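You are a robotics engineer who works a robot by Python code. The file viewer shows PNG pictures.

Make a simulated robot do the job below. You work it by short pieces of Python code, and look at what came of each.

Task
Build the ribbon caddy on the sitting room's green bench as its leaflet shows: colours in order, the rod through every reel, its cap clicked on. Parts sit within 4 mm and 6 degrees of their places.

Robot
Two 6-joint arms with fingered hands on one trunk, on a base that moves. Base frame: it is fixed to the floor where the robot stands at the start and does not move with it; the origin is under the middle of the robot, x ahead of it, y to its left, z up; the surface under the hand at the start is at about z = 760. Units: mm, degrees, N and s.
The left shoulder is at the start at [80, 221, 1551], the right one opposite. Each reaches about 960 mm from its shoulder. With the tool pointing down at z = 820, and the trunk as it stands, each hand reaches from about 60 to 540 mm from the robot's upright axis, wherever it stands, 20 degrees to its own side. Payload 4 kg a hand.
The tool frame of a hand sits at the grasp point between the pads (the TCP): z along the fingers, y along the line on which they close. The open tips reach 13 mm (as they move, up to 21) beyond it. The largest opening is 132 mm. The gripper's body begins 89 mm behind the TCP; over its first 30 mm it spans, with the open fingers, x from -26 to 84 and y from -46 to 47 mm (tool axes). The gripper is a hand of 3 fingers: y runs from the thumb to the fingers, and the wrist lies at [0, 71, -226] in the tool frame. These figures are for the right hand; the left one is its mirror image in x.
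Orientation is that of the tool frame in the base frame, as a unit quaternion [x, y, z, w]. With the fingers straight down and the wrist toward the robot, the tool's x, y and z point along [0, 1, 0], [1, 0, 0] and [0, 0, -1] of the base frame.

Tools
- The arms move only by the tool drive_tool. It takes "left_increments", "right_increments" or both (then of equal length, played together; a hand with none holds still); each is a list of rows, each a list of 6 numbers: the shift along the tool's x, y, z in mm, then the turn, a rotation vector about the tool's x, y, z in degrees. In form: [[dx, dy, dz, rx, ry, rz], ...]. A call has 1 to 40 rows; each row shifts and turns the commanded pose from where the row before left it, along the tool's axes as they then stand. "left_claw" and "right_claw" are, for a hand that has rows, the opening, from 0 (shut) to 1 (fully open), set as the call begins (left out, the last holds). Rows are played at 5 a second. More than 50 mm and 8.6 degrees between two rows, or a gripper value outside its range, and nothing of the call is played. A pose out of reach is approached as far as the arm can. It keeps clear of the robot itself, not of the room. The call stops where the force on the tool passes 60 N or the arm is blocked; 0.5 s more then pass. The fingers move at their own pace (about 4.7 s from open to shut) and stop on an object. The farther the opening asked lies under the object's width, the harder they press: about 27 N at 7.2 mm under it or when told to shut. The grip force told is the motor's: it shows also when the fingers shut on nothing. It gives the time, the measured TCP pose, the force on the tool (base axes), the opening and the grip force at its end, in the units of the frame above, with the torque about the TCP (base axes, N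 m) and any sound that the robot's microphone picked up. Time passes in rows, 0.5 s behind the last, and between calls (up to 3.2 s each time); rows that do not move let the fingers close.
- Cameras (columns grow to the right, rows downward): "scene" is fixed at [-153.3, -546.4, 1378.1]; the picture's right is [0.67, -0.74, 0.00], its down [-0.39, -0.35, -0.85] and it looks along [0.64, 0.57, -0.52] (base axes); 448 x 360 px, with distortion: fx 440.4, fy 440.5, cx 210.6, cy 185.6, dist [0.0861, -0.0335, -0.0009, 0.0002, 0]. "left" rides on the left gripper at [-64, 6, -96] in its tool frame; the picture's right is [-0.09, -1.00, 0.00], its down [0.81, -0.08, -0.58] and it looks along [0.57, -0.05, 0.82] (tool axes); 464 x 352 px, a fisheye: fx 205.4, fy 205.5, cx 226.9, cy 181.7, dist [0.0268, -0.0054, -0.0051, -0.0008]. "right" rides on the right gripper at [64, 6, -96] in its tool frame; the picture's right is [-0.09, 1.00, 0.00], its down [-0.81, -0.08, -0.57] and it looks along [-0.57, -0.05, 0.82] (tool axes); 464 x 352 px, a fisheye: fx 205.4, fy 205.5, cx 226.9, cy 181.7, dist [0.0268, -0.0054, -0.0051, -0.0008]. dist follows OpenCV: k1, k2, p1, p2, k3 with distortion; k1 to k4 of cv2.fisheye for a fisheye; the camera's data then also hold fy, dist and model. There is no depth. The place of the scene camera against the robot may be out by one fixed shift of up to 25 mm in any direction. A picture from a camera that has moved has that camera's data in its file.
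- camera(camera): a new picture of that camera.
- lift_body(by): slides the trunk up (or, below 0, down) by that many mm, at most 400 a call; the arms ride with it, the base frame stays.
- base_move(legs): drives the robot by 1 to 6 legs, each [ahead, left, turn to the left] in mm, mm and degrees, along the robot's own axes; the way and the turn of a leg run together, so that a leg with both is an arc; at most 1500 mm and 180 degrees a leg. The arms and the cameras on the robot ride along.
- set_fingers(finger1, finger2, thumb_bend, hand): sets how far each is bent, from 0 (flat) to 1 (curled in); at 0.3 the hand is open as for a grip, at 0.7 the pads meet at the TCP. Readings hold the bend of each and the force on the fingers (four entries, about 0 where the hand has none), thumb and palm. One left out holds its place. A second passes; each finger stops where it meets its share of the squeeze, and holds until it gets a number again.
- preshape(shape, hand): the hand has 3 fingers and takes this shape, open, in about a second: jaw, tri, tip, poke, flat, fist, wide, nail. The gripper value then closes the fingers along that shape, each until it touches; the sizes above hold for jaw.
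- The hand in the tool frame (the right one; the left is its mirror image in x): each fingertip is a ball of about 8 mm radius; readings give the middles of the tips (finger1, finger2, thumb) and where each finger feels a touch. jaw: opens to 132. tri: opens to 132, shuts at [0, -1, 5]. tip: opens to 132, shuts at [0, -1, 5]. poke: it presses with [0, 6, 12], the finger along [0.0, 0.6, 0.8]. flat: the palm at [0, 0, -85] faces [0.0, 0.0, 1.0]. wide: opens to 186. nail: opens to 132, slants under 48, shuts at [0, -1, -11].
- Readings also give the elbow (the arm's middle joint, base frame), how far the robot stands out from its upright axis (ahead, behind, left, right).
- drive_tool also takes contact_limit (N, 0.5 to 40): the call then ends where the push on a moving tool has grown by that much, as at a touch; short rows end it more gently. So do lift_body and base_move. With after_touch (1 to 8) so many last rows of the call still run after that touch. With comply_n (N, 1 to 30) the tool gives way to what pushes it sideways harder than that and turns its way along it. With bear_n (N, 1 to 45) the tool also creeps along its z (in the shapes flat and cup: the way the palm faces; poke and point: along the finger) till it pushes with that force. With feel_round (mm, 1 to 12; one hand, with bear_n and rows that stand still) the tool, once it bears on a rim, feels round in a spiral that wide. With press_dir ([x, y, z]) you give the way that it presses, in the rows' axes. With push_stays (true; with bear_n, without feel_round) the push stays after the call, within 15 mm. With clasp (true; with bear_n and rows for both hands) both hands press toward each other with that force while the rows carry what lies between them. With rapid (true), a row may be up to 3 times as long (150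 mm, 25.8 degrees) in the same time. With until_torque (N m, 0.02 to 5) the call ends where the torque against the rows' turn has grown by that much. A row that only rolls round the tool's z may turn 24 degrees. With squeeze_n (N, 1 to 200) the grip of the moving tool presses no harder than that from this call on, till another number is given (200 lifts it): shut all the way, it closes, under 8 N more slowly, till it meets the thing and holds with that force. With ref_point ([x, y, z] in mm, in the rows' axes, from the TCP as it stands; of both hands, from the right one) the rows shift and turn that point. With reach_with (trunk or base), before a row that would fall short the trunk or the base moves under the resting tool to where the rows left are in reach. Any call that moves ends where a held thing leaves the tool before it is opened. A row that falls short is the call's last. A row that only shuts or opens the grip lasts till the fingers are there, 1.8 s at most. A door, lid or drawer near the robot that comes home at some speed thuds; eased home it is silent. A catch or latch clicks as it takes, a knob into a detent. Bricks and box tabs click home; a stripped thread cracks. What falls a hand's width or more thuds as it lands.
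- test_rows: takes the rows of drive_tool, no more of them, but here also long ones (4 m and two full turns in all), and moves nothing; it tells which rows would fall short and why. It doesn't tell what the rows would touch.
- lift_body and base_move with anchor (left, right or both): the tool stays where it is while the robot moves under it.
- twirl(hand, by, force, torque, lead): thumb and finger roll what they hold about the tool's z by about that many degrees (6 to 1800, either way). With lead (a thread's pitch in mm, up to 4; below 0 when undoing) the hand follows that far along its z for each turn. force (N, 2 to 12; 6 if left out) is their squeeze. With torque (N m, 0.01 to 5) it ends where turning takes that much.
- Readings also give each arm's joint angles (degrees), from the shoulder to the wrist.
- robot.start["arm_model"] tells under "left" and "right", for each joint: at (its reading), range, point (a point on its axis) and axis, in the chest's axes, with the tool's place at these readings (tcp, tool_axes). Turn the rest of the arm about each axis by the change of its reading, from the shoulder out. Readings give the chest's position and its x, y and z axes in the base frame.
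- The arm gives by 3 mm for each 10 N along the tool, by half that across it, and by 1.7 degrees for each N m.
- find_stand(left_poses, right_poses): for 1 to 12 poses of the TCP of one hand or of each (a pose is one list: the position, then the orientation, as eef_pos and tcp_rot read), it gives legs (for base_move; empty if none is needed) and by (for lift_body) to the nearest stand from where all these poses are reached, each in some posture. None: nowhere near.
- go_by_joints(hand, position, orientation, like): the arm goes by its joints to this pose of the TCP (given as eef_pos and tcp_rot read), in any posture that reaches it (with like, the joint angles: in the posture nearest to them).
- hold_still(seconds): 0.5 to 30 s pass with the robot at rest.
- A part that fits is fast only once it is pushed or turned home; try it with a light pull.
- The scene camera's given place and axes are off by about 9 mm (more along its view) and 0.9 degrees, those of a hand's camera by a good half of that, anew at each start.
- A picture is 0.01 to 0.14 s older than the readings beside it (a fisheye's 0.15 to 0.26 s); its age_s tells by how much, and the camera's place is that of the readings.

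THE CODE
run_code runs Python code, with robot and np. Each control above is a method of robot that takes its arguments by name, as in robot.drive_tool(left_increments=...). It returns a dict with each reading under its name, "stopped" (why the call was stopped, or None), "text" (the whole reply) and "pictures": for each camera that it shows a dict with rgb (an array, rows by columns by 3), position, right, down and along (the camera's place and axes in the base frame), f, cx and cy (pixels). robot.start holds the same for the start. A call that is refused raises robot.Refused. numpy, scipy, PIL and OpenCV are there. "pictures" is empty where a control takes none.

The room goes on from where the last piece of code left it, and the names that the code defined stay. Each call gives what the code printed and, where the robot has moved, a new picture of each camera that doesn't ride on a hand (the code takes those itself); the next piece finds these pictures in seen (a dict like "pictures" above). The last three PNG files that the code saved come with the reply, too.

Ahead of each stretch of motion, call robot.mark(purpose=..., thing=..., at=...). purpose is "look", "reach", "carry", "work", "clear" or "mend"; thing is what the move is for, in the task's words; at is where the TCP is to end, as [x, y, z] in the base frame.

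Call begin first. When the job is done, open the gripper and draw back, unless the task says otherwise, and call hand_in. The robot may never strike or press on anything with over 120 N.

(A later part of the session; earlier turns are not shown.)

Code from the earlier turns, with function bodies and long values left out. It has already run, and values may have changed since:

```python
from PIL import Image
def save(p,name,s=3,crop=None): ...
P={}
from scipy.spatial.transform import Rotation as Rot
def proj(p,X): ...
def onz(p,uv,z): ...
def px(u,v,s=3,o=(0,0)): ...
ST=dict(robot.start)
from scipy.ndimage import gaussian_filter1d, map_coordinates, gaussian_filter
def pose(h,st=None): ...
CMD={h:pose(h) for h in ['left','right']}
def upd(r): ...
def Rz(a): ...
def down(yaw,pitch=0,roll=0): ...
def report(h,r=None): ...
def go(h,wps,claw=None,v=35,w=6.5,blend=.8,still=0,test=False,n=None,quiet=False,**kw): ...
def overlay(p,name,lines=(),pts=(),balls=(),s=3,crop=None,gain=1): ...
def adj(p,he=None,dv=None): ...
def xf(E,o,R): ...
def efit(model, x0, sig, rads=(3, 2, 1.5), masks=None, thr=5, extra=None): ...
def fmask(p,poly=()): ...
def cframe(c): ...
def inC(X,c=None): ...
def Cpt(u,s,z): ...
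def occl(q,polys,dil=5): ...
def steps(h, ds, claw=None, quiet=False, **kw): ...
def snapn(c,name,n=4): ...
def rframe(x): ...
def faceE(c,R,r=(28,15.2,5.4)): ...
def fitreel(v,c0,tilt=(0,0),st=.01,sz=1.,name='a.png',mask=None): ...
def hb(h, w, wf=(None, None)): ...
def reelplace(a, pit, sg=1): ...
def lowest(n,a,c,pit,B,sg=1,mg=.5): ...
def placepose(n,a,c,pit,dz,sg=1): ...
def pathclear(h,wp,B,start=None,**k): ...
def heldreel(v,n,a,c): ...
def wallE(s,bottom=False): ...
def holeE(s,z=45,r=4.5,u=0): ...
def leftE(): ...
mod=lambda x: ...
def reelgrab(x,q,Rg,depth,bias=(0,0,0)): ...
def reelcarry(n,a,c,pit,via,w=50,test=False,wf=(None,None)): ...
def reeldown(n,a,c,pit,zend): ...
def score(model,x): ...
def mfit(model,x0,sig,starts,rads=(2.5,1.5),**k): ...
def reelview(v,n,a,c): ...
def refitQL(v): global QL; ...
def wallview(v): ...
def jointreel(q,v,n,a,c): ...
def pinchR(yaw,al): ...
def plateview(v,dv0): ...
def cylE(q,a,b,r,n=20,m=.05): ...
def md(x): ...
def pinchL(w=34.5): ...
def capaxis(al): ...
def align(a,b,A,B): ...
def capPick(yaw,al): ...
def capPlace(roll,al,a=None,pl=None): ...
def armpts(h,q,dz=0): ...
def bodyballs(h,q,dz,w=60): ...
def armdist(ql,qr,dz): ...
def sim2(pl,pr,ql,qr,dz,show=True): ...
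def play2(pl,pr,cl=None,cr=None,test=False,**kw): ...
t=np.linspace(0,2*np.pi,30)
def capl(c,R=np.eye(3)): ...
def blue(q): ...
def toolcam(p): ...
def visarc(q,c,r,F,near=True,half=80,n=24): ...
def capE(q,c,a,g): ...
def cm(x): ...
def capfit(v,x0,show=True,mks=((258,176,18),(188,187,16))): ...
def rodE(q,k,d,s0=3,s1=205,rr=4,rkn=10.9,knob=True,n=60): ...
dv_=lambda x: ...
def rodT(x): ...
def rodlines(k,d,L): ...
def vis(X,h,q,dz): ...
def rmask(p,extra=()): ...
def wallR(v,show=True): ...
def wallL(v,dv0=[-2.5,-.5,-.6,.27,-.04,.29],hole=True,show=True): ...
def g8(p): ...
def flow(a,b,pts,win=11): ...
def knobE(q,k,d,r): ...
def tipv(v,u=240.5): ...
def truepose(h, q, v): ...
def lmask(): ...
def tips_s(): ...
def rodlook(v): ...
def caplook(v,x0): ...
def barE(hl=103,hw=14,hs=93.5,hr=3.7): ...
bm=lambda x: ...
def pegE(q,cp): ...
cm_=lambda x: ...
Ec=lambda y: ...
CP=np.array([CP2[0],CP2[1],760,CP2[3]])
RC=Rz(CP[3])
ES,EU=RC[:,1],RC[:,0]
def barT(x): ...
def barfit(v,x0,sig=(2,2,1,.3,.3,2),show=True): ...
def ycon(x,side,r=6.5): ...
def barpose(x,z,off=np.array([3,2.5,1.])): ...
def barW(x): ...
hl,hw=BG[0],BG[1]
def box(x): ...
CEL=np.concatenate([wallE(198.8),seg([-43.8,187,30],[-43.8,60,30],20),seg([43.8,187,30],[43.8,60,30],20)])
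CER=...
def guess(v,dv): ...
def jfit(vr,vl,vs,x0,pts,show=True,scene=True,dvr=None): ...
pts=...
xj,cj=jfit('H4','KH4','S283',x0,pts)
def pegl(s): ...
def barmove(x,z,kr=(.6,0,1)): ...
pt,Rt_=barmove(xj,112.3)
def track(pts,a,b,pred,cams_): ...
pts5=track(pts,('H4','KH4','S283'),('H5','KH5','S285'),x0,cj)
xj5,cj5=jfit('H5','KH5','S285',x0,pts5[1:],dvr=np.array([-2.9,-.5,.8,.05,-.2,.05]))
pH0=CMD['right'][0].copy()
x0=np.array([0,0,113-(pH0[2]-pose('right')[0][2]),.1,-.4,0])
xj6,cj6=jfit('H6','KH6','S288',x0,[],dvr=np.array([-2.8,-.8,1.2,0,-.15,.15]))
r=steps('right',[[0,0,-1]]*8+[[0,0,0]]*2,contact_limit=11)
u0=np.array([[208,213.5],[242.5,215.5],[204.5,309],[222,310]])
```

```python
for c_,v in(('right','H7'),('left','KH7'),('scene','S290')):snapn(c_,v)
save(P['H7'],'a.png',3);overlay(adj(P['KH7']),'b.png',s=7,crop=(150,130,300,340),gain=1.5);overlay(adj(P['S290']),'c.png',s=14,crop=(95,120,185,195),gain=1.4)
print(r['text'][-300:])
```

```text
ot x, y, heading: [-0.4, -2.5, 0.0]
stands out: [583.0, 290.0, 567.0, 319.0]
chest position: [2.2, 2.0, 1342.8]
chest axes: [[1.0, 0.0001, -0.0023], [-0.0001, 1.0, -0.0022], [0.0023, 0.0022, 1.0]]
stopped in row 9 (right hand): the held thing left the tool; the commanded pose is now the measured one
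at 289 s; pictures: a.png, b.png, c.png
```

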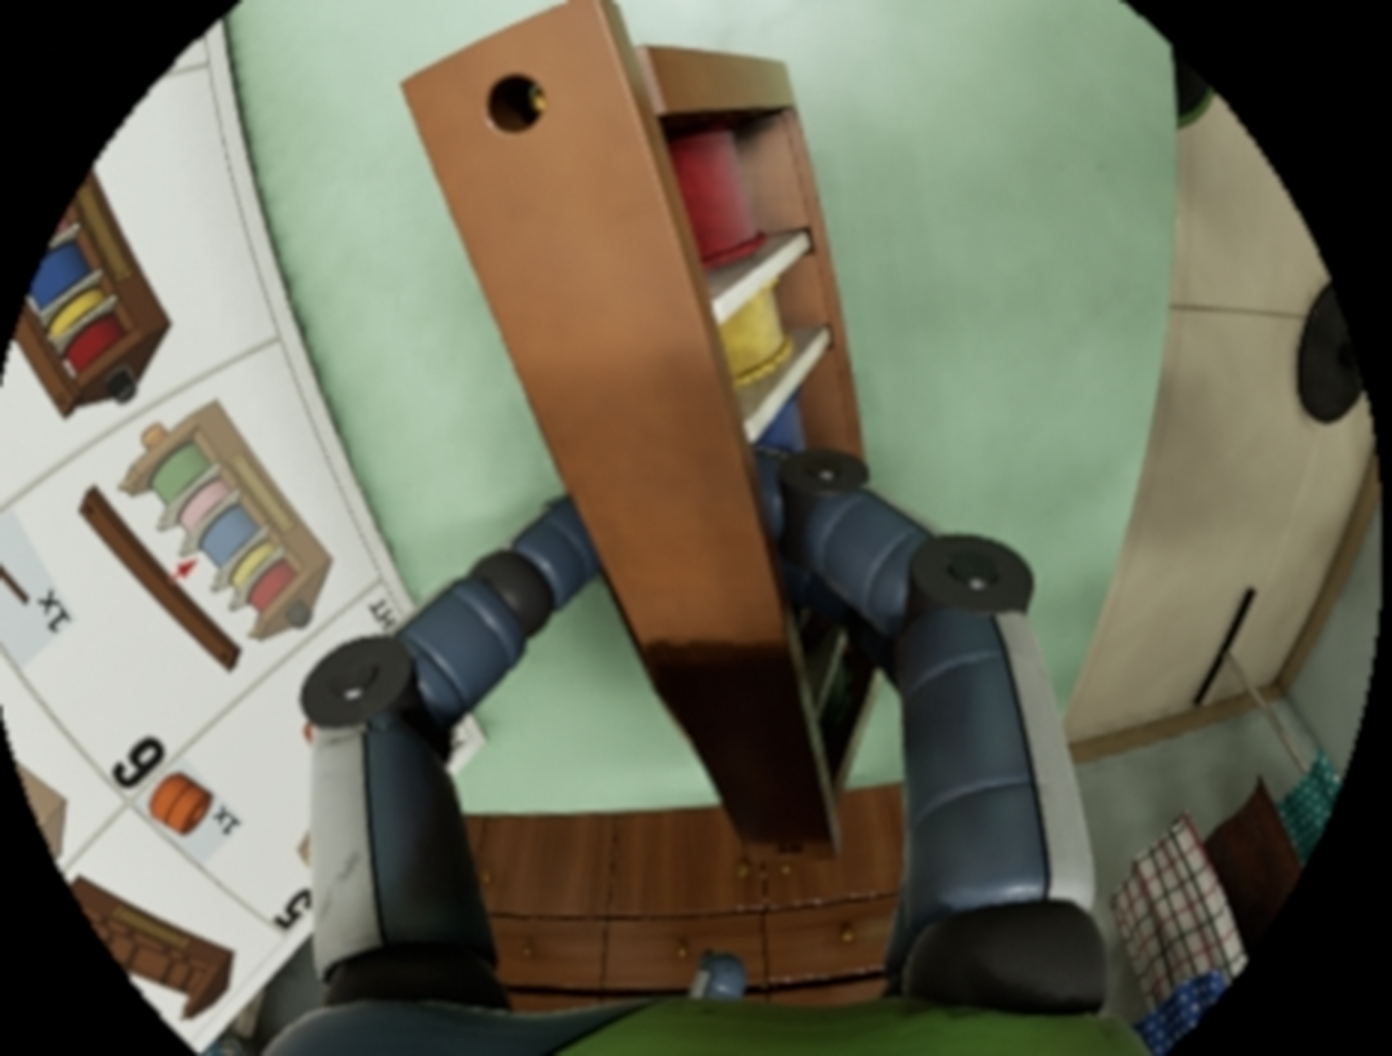

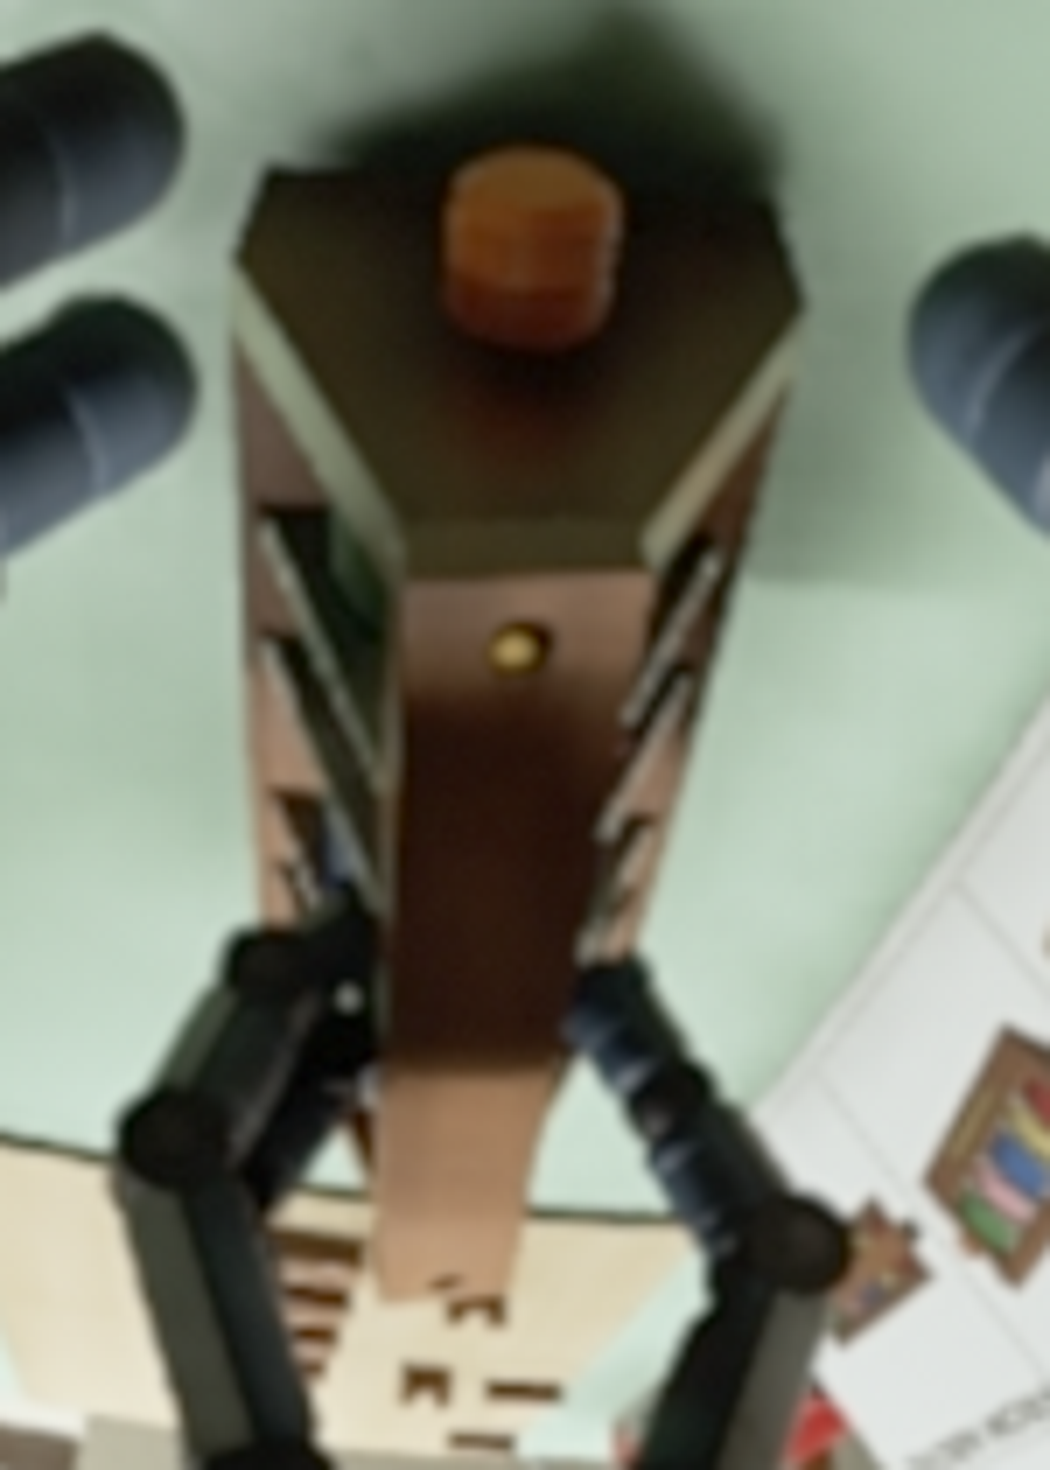

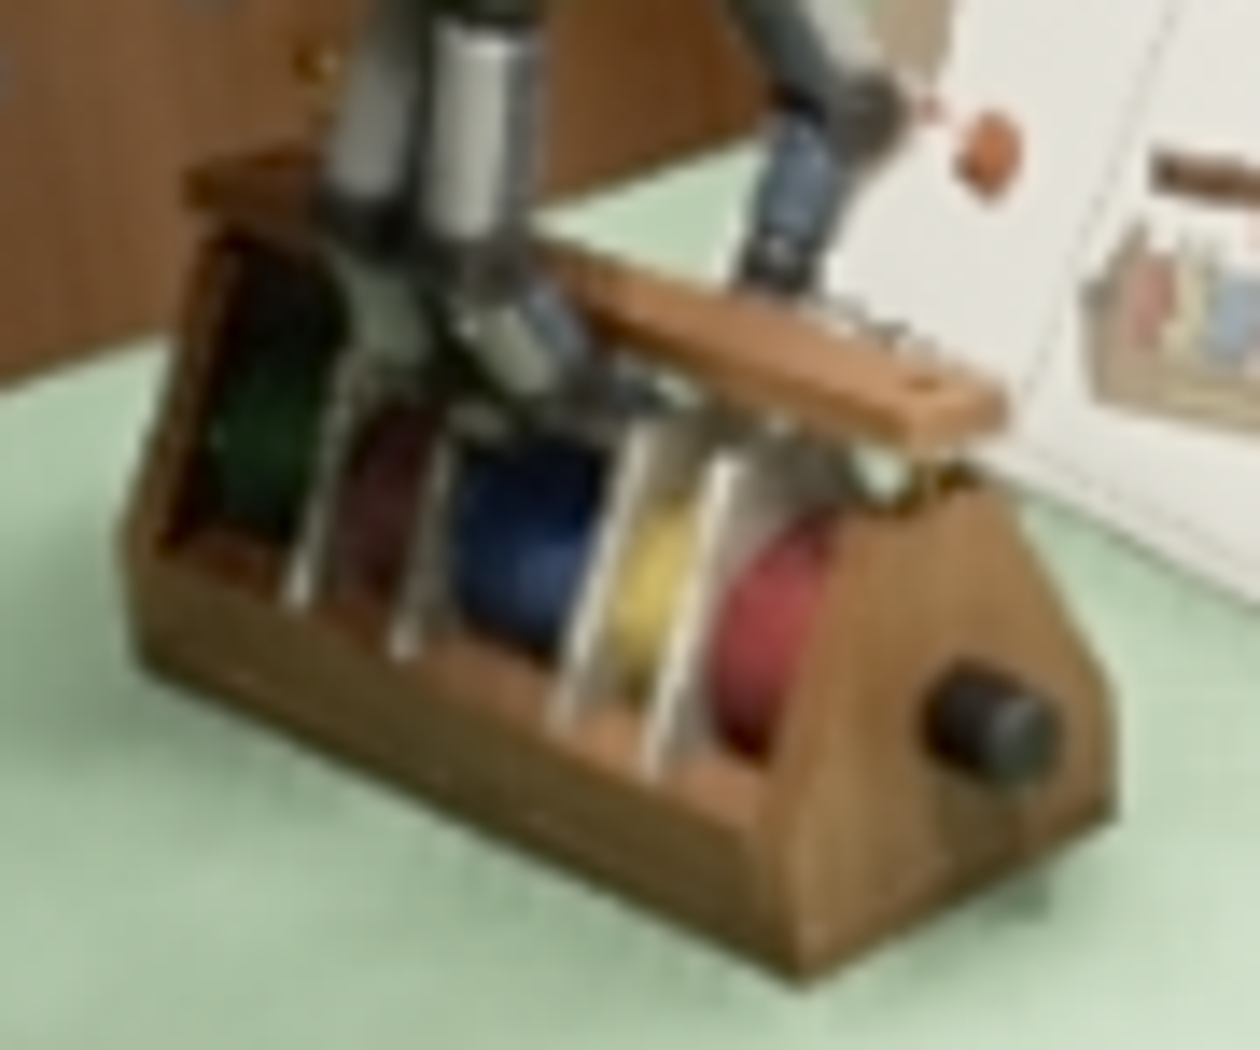

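```python
pts7=[(0,[0,-93.5,0],px(516,104,3)),(0,[hw,-hl,0],px(401,83,3)),(1,[0,93.5,0],px(520,648,7,(150,130))),(1,[-hw,hl,0],px(407,581,7,(150,130))),(1,[hw,hl,0],px(648,568,7,(150,130))),(1,[0,-93.5,0],px(446,1283,7,(150,130))),(2,[0,-93.5,0],px(923,383,14,(95,120)))]
def pegtop(q,u): return inC(onz(q,u,859.7))
x0=np.array([2,0,104,-3.5,12,1.]);CPold=CP.copy()
ql=adj(P['KH7'],None,xj6[12:18]);CPn=efit(lambda x:[(ql,xf(CEL,*cframe(x)))],CP,[2,2,.01,1],masks=[occl(ql,[box(x0)],7)]);print(CPn-CP)
qr_=adj(P['H7'],None,np.array([-2.7,-.7,1.5,-.03,-.17,.25]));CPn=efit(lambda x:[(ql,xf(CEL,*cframe(x))),(qr_,xf(CER,*cframe(x)))],CP,[2,2,.01,1],masks=[occl(ql,[box(x0)],7),fmask(P['H7'])|occl(qr_,[box(x0)],5)]);print(CPn-CP)
CP=CPn;RC=Rz(CP[3]);ES,EU=RC[:,1],RC[:,0]
xj7,cj7=jfit('H7','KH7','S290',x0,pts7,dvr=np.array([-2.7,-.7,1.5,-.03,-.17,.25]))
o,R=cj7[0]['T'];print([inC(o+R@np.array(f)) for f in ST['right_fingertips']],ST['right_bend'])
o,R=barW(xj7);ln=pegl(5.9)+[o+(np.array([0,-93.5,z])+np.c_[3.6*np.cos(t),3.6*np.sin(t),0*t])@R.T for z in(0,-10)]
Image.fromarray(np.hstack([overlay(cj7[0],None,lines=l,s=14,crop=(155,15,205,55),gain=2.5) for l in((),ln)])).save('b.png')
```

```text
[-2.44  0.71 -0.   -0.5 ]
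[-2.93 -0.37 -0.   -0.69]
init [  1.95   0.95 103.81  -2.62  11.81   0.48] [-0.2  0.6 -0.1 -0.7  0.1 -0.3 -1.   0.4  0.8 -0.2 -0.4 -0.  -0.1  0.6]
bar [  2.12   1.13 104.57  -2.68  10.21   0.4 ] sd [0.14 0.1  0.18 0.08 0.39 0.07] 
 dvr [-2.5  -0.43  2.77 -0.06 -0.25  0.14] dvl [-2.84  1.14  1.4   0.23 -0.11  0.22] sc [-1.02  0.04] 0.17677377838655342 [ 0.1  0.5 -0.1 -0.8  0.4 -0.3 -0.6  0.2  1.2  0.2 -0.2 -0.1 -0.2  0.2]
 hole mouths [ 1.39  0.76 99.03] [-0.69  0.55 90.45]
[array([-5.89, 76.05, 84.97]), array([-17.7 , 102.69,  83.17]), array([23.91, 83.64, 83.76])] [0.7, 0.6, 0.64]
at 289 s; pictures: a.png, c.png, b.png
```

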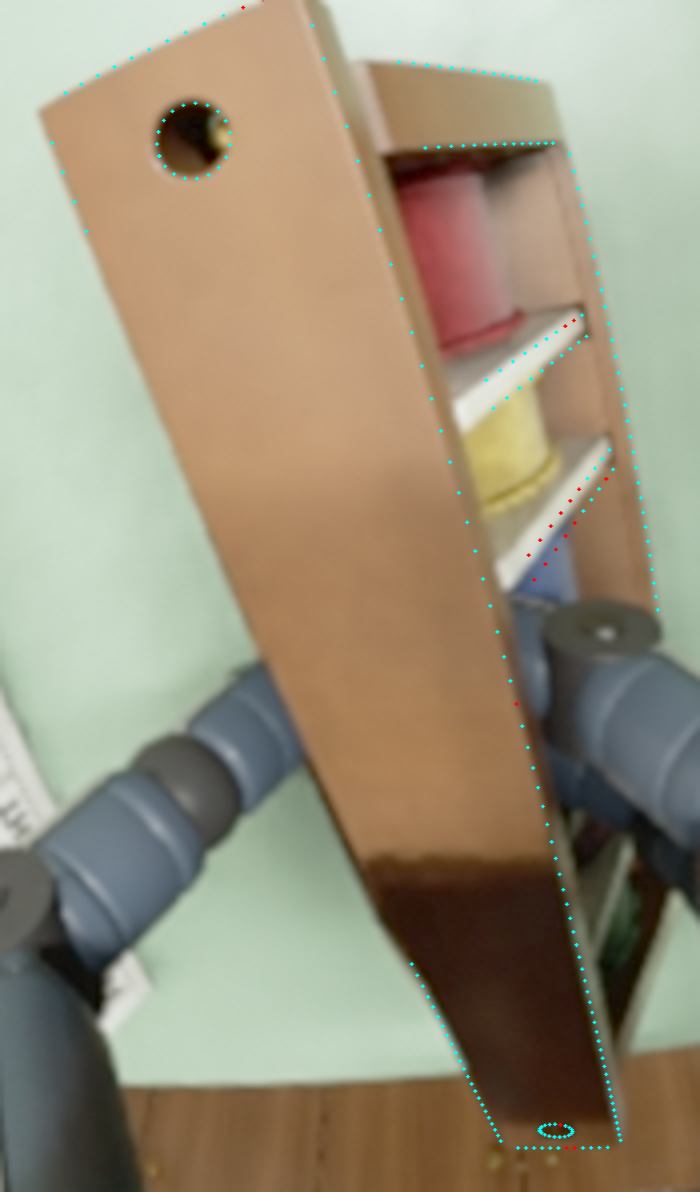

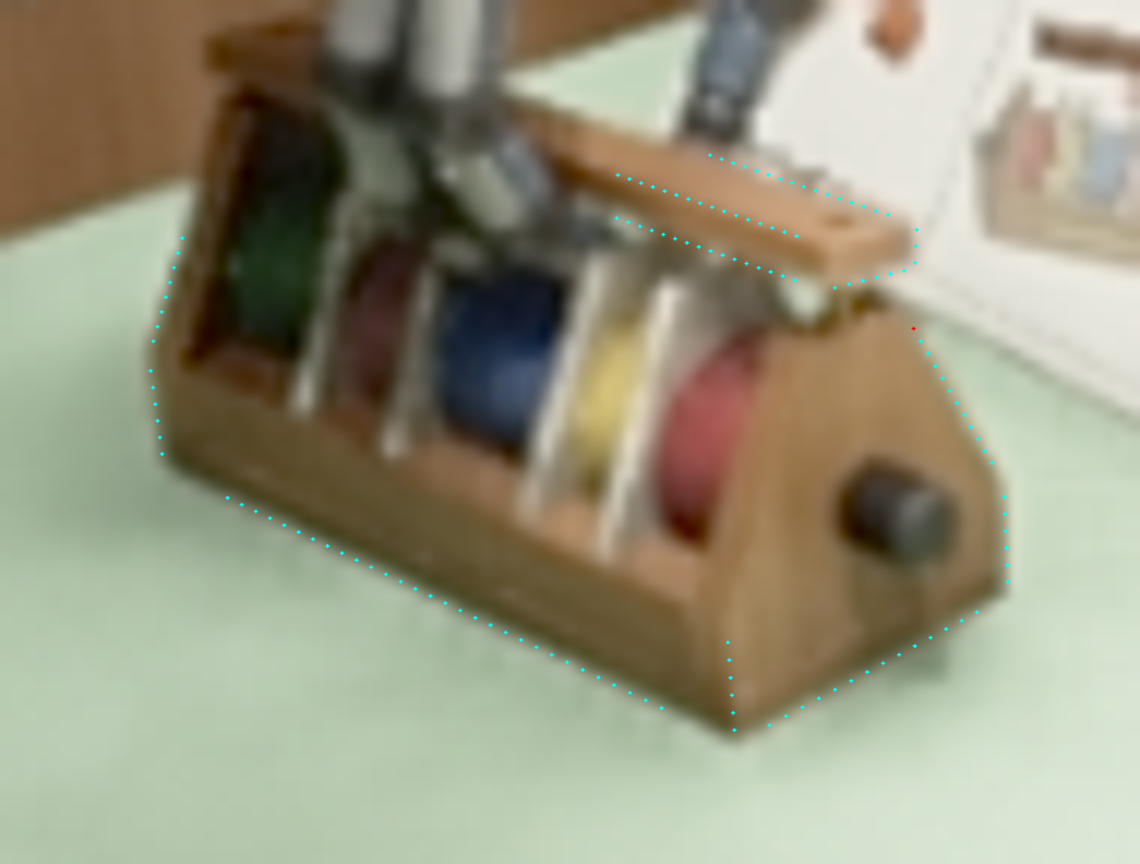

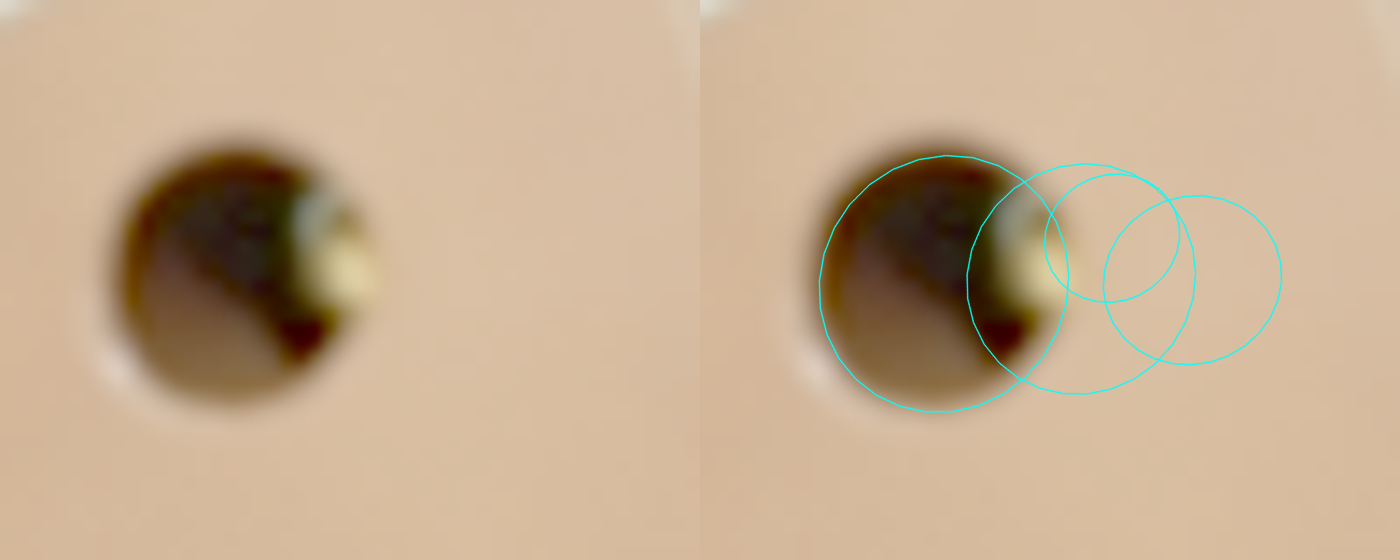

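```python
robot.mark(purpose='mend',thing='handle',at=[float(x) for x in CMD['right'][0]])
r=upd(robot.set_fingers(hand='right',finger1=.665,finger2=.56));report('right',r);print(ST['right_fingertips'],ST['right_bend'])
def look3(v):
    for c_,k in(('right',''),('left','K'),('scene','S')):snapn(c_,k+v)
    a=overlay(adj(P[v]),None,s=3,crop=(100,0,350,300),gain=1.3);b=overlay(adj(P['K'+v]),None,s=5,crop=(175,145,275,325),gain=1.7);Image.fromarray(np.hstack([a,b])).save('a.png');overlay(adj(P['S'+v]),'c.png',s=12,crop=(95,120,185,195),gain=1.4)
look3('H8')
```

```text
right t 290.7 pos [518.2 314.7 845.3] err [-0.23  0.05 -1.18] rerr [ 0.01  0.16 -0.04] F [-2.2, 0.0, -1.7] T [-0.02, -0.04, 0.0] w 17.7 g 1.1 ff [2.1, 0.0, 0.0, 0.0, 0.0, 0.0] stop None
   > left_mean force: [0.02, 0.04, -0.14]
   > right_mean force: [-0.74, 0.35, -0.28]
   > right_touch: [[11.4, 15.9, -5.7], -, -]
[[11.7, 13.0, 4.8], [-12.0, 30.9, 5.1], [0.1, -18.2, 5.4]] [0.67, 0.56, 0.66]
at 291 s; pictures: scene, a.png, c.png
```

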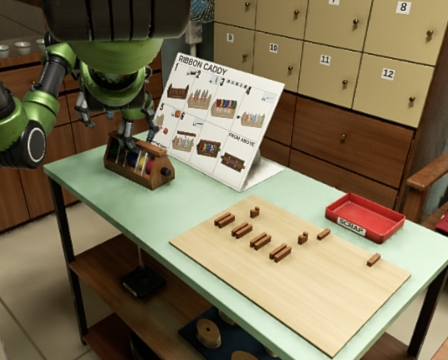

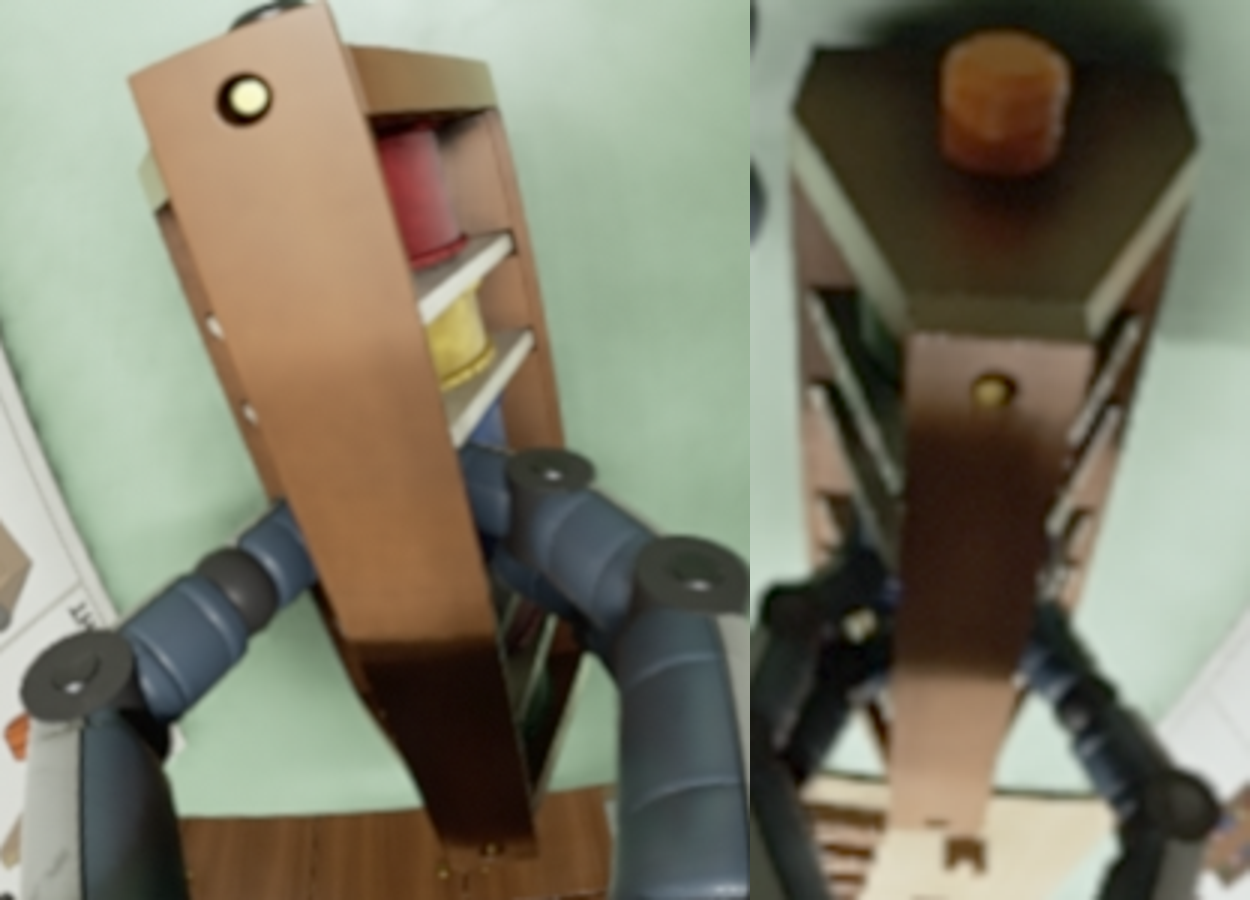

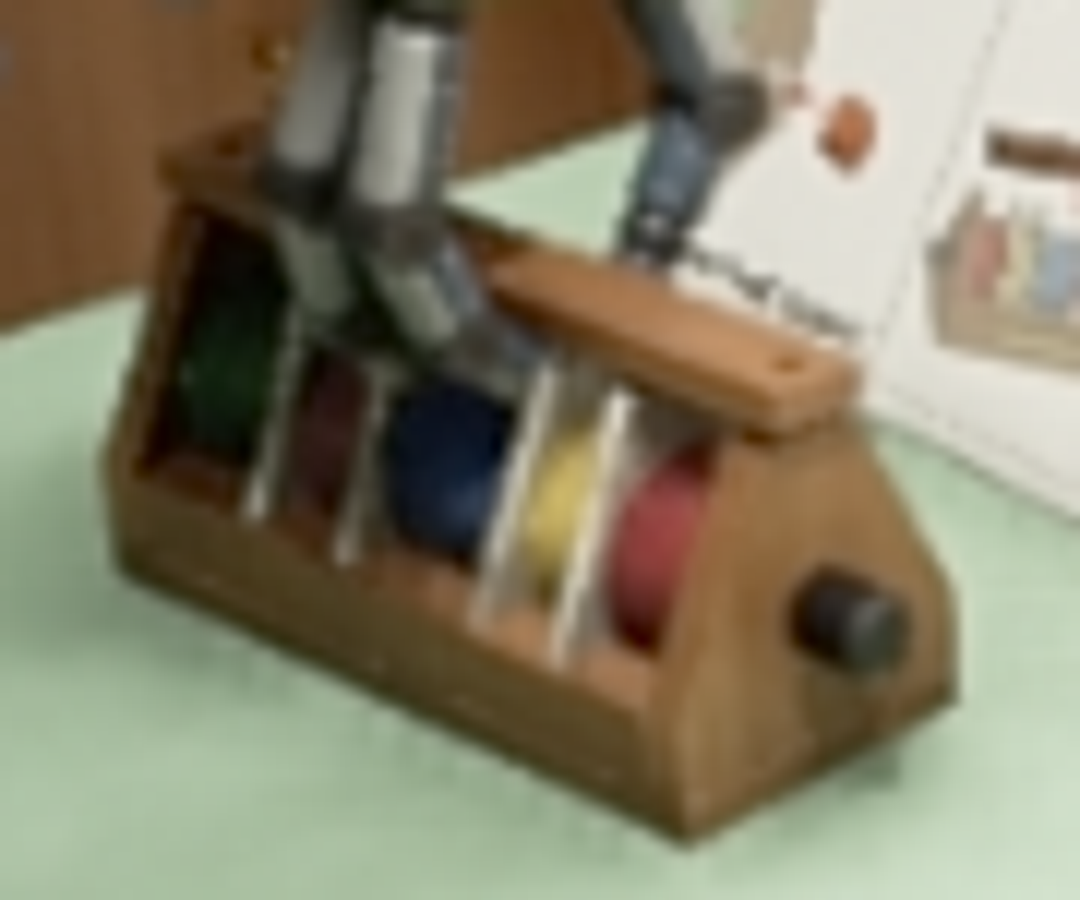

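```python
r=upd(robot.set_fingers(hand='right',finger1=.56,finger2=.55,thumb_bend=.58));report('right',r);print(ST['right_fingertips'],ST['right_bend'])
look3('H9')
xj9,cj9=jfit('H9','KH9','SH9',np.array([0,0,97.7,0,0,0.]),[],dvr=xj7[6:12],show=False)
o,R=cj9[0]['T'];print([inC(o+R@np.array(f)) for f in ST['right_fingertips']])
```

```text
right t 292.2 pos [518.9 314.7 845.8] err [ 0.47  0.05 -0.68] rerr [-0.07  0.09 -0.04] F [0.2, 0.2, -0.1] T [0.03, 0.01, 0.01] w 47.8 g 0.0 ff [0.1, 0.0, 0.0, 0.0, 0.0, 0.0] stop None
   > left_mean force: [0.04, 0.06, -0.08]
   > right_mean force: [0.05, -0.19, -0.07]
[[12.4, 30.8, 5.2], [-12.1, 32.9, 4.9], [0.0, -30.9, 3.9]] [0.56, 0.55, 0.57]
bar [ 0.73  0.94 97.77  0.14  0.92  0.14] sd [0.13 0.1  0.18 0.09 0.6  0.06] 
 dvr [-1.78 -0.53  1.98 -0.2  -0.25  0.14] dvl [-2.42  0.87  0.6   0.21 -0.08  0.15] sc [-1.03  0.06] 0.16746473688716837 []
 hole mouths [ 0.79  0.97 87.54] [ 0.35  0.97 88.  ]
[array([-27.56,  80.16,  82.65]), array([-25.33, 104.65,  82.45]), array([35.35, 81.57, 84.39])]
at 292 s; pictures: scene, a.png, c.png
```

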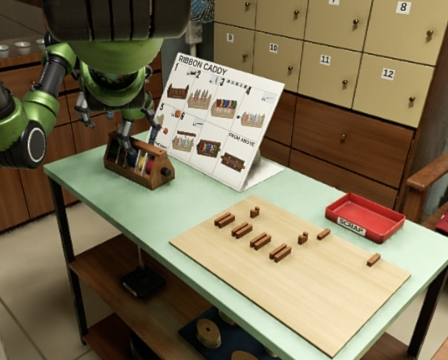

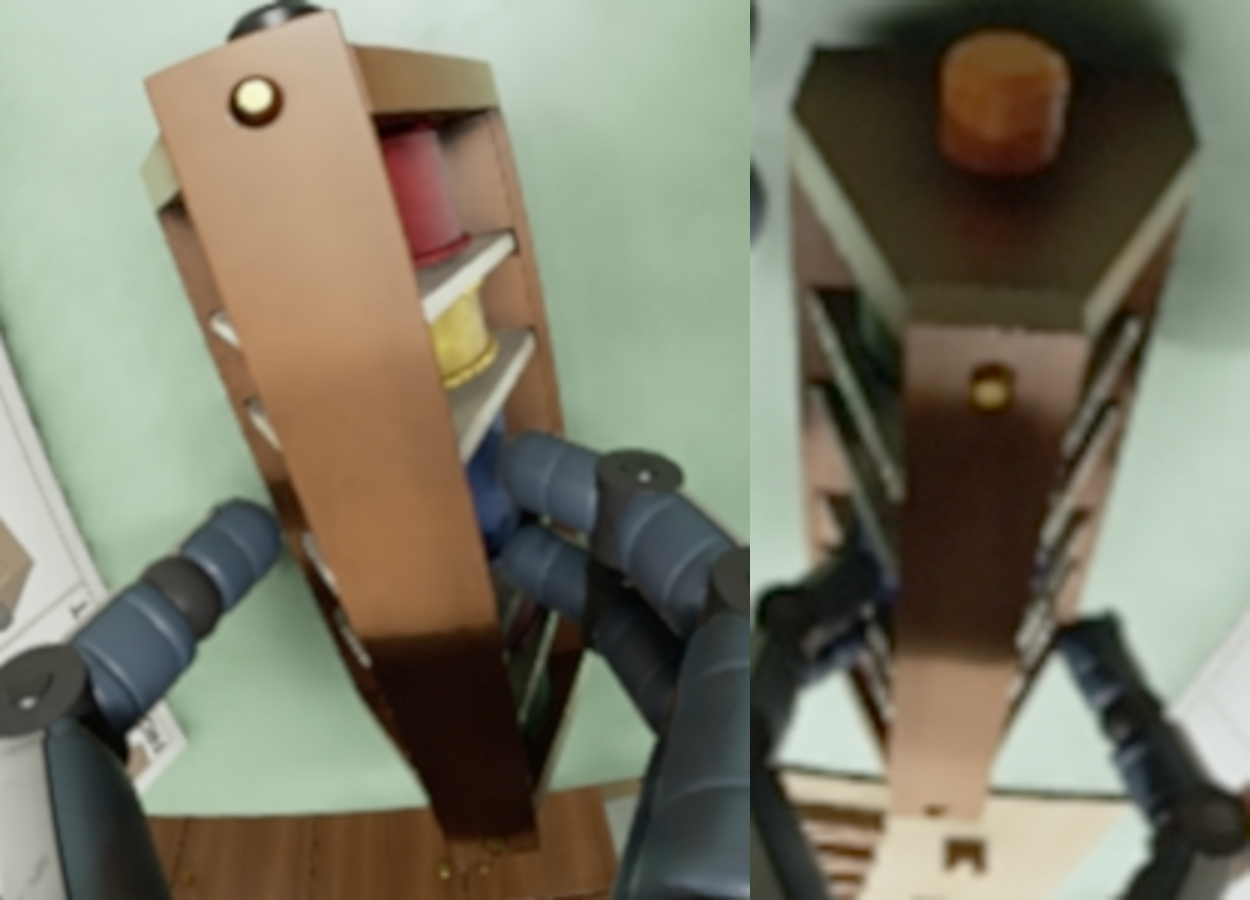

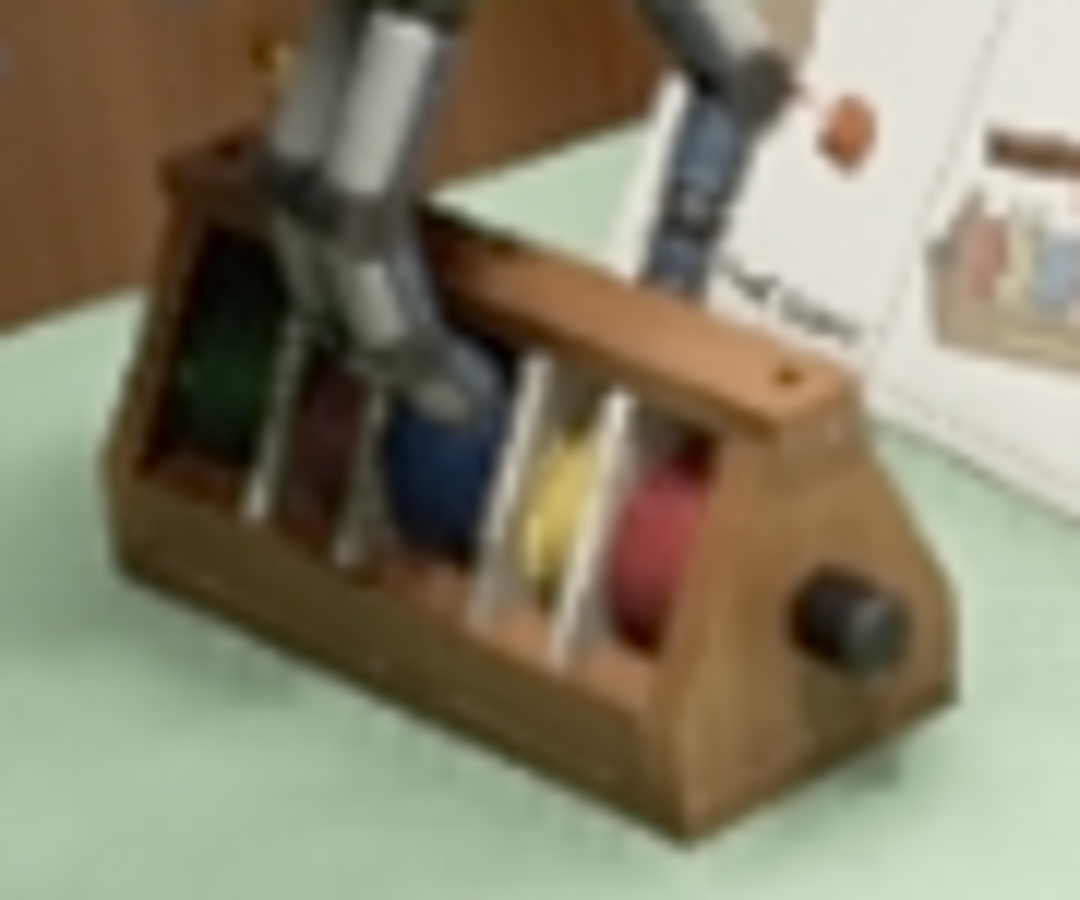

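```python
p,R=CMD['right'];offr=p-cj9[0]['T'][0];print(offr)
Rn=down(180+CP[3]);pn=Cpt(0,29,117)+offr
robot.mark(purpose='work',thing='handle',at=[float(x) for x in pn-[0,0,6]])
r=go('right',[(p+[0,0,36]-EU*3-ES*2,None)],v=16,blend=.4)
r=go('right',[(pn,Rn)],v=8,claw=0,squeeze_n=27)
look3('H10');print(ST['right_fingertips'])
q=adj(P['H10'],None,xj9[6:12]);o,R=barW(xj9);overlay(q,'b.png',lines=[[o+R@[a*hw,b*hl,0] for a,b in((1,1),(1,-1),(-1,-1),(-1,1))]]+pegl(5.9),s=3)
```

```text
[ 1.75  0.02 -1.46]
right t 293.5 pos [516.2 312.8 882.2] err [ 0.69  0.26 -0.28] rerr [-0.08 -0.07 -0.04] F [-0.9, 0.1, 0.5] T [0.01, -0.02, 0.02] w 47.4 g 0.1 ff [0.1, 0.0, 0.1, 0.0, 0.1, 0.0] stop None
   > right joints allow a turn about the tool's z of: [20.0, -50.0]
right t 295.8 pos [516.  256.8 876.4] err [0.16 0.37 0.86] rerr [-0.16 -0.   -0.17] F [1.0, 0.4, 0.0] T [0.01, 0.02, -0.01] w 0.2 g 3.2 ff [0.0, 0.0, 0.0, 0.0, 0.1, 0.1] stop None
   > right joints allow a turn about the tool's z of: [70.0, -30.0]
[[11.7, 5.3, 4.6], [-12.0, 4.4, 3.6], [-0.4, -0.1, 1.5]]
at 296 s; pictures: scene, a.png, c.png, b.png
```

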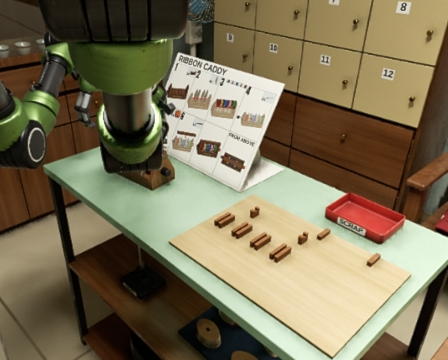

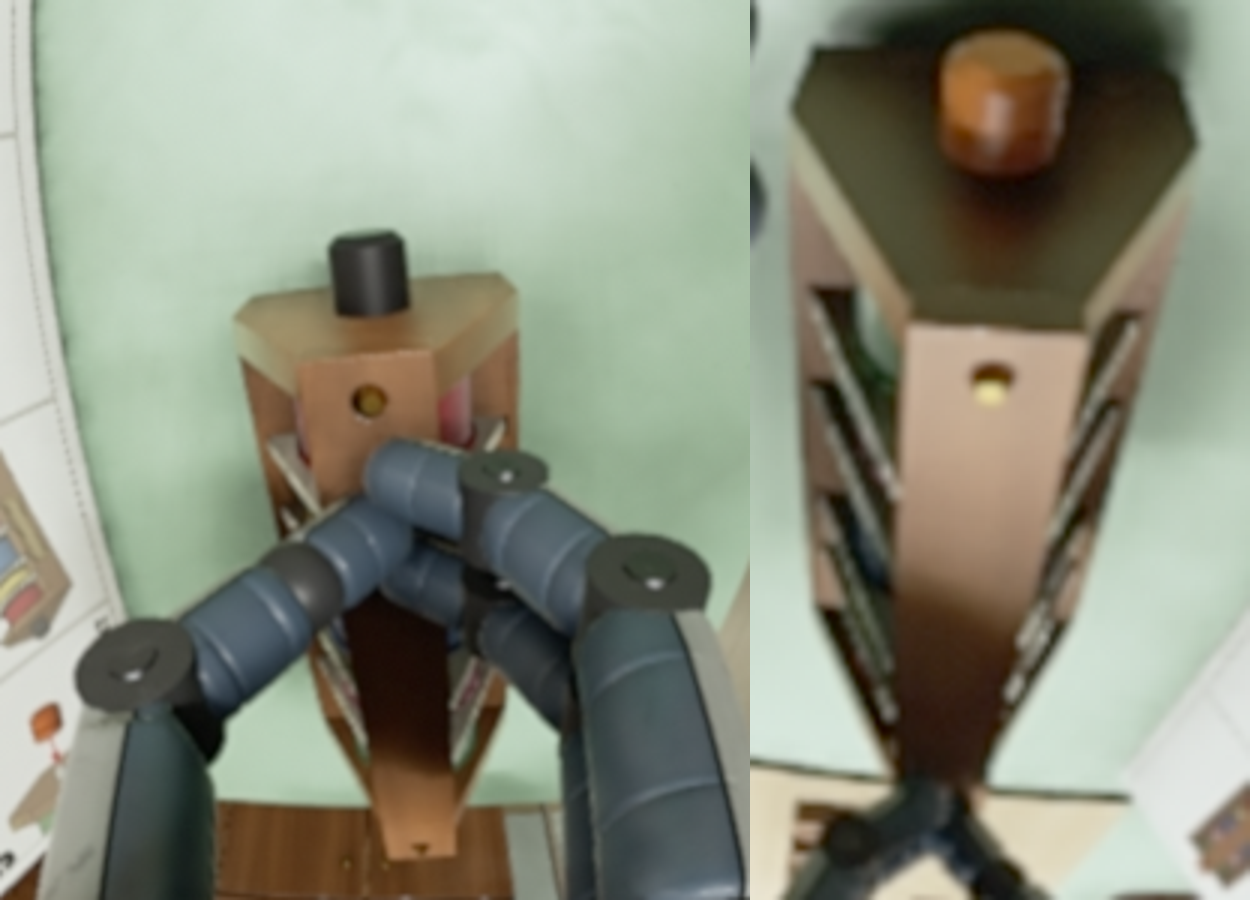

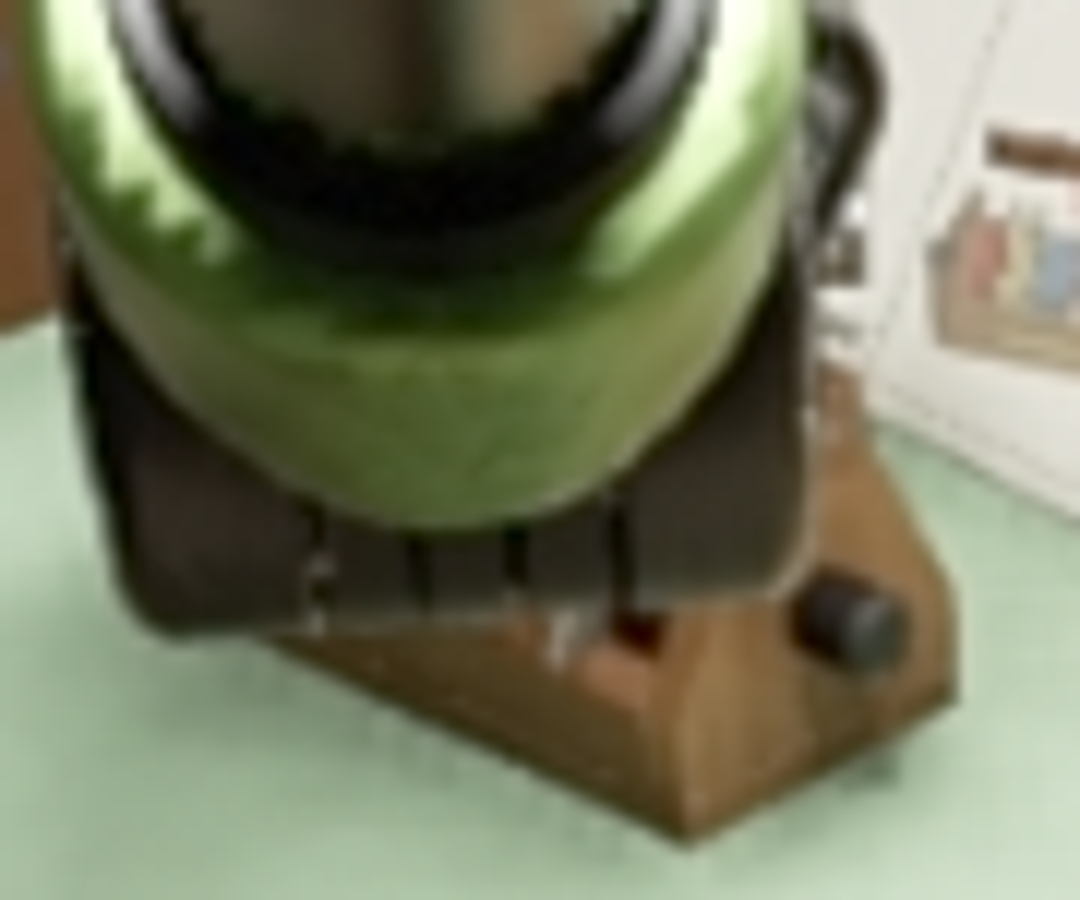

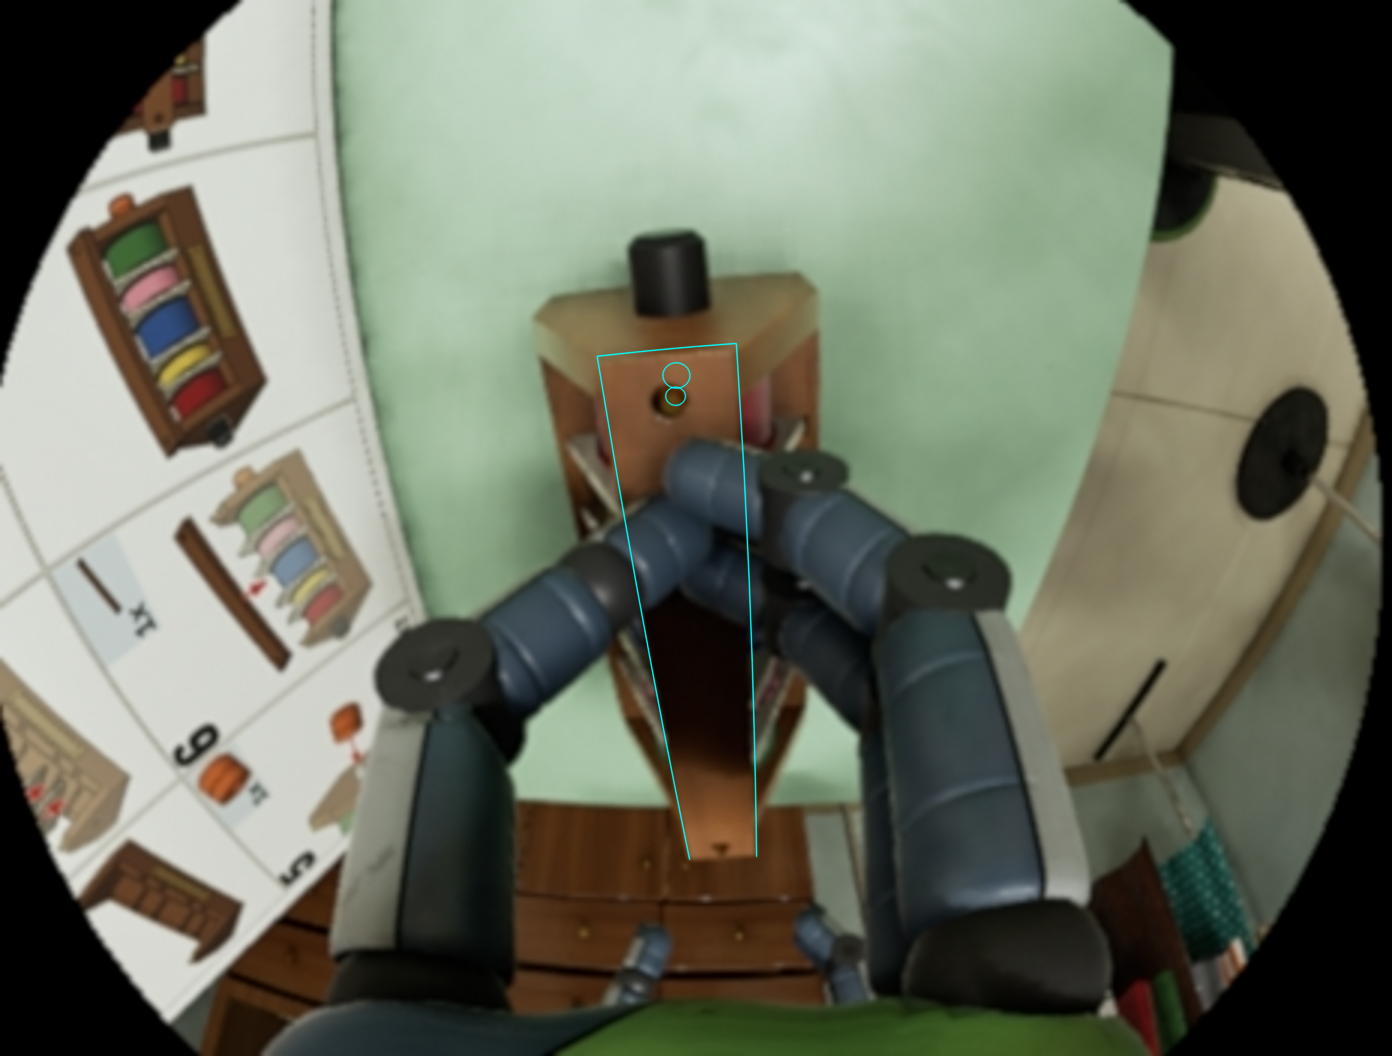

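```python
z0=CMD['right'][0][2]
r=steps('right',[EU*3.5+[0,0,-.5],EU*2.5+[0,0,-1]]+[[0,0,-2]]*8,contact_limit=22)
print(z0-CMD['right'][0][2],ST['right_fingertips']);look3('H11')
u0=np.array([[207,210.5],[242,212],[223.5,222]]);print(np.round(flow('KH10','KH11',u0,9)-u0,2))
```

```text
right t 298.8 pos [522.4 258.  870. ] err [ 0.57  1.33 11.96] rerr [ 0.17 -0.32 -0.17] F [-0.2, 0.6, 4.0] T [0.01, 0.01, -0.02] w 0.2 g 26.8 ff [0.0, 0.1, 0.1, 0.0, 0.0, 0.0] stop stopped in row 10 (right hand): the force on the tool changed by as much as was asked; the commanded pose now lies on the row's line, as far along as the tool got
   > right joints allow a turn about the tool's z of: [60.0, -30.0]
   > stopped in row 10 (right hand): the force on the tool changed by as much as was asked; the commanded pose now lies on the row's line, as far along as the tool got
sync [-0.62 -1.05 -1.7 ] [-0.17  0.29  0.16] rms 0.2423916450809252
7.236960520006846 [[12.3, 1.6, 3.4], [-12.1, 2.1, 3.1], [-0.3, 2.1, 1.2]]
[[0.3  0.22]
 [0.3  0.27]
 [0.33 0.21]]
at 299 s; pictures: scene, a.png, c.png
```

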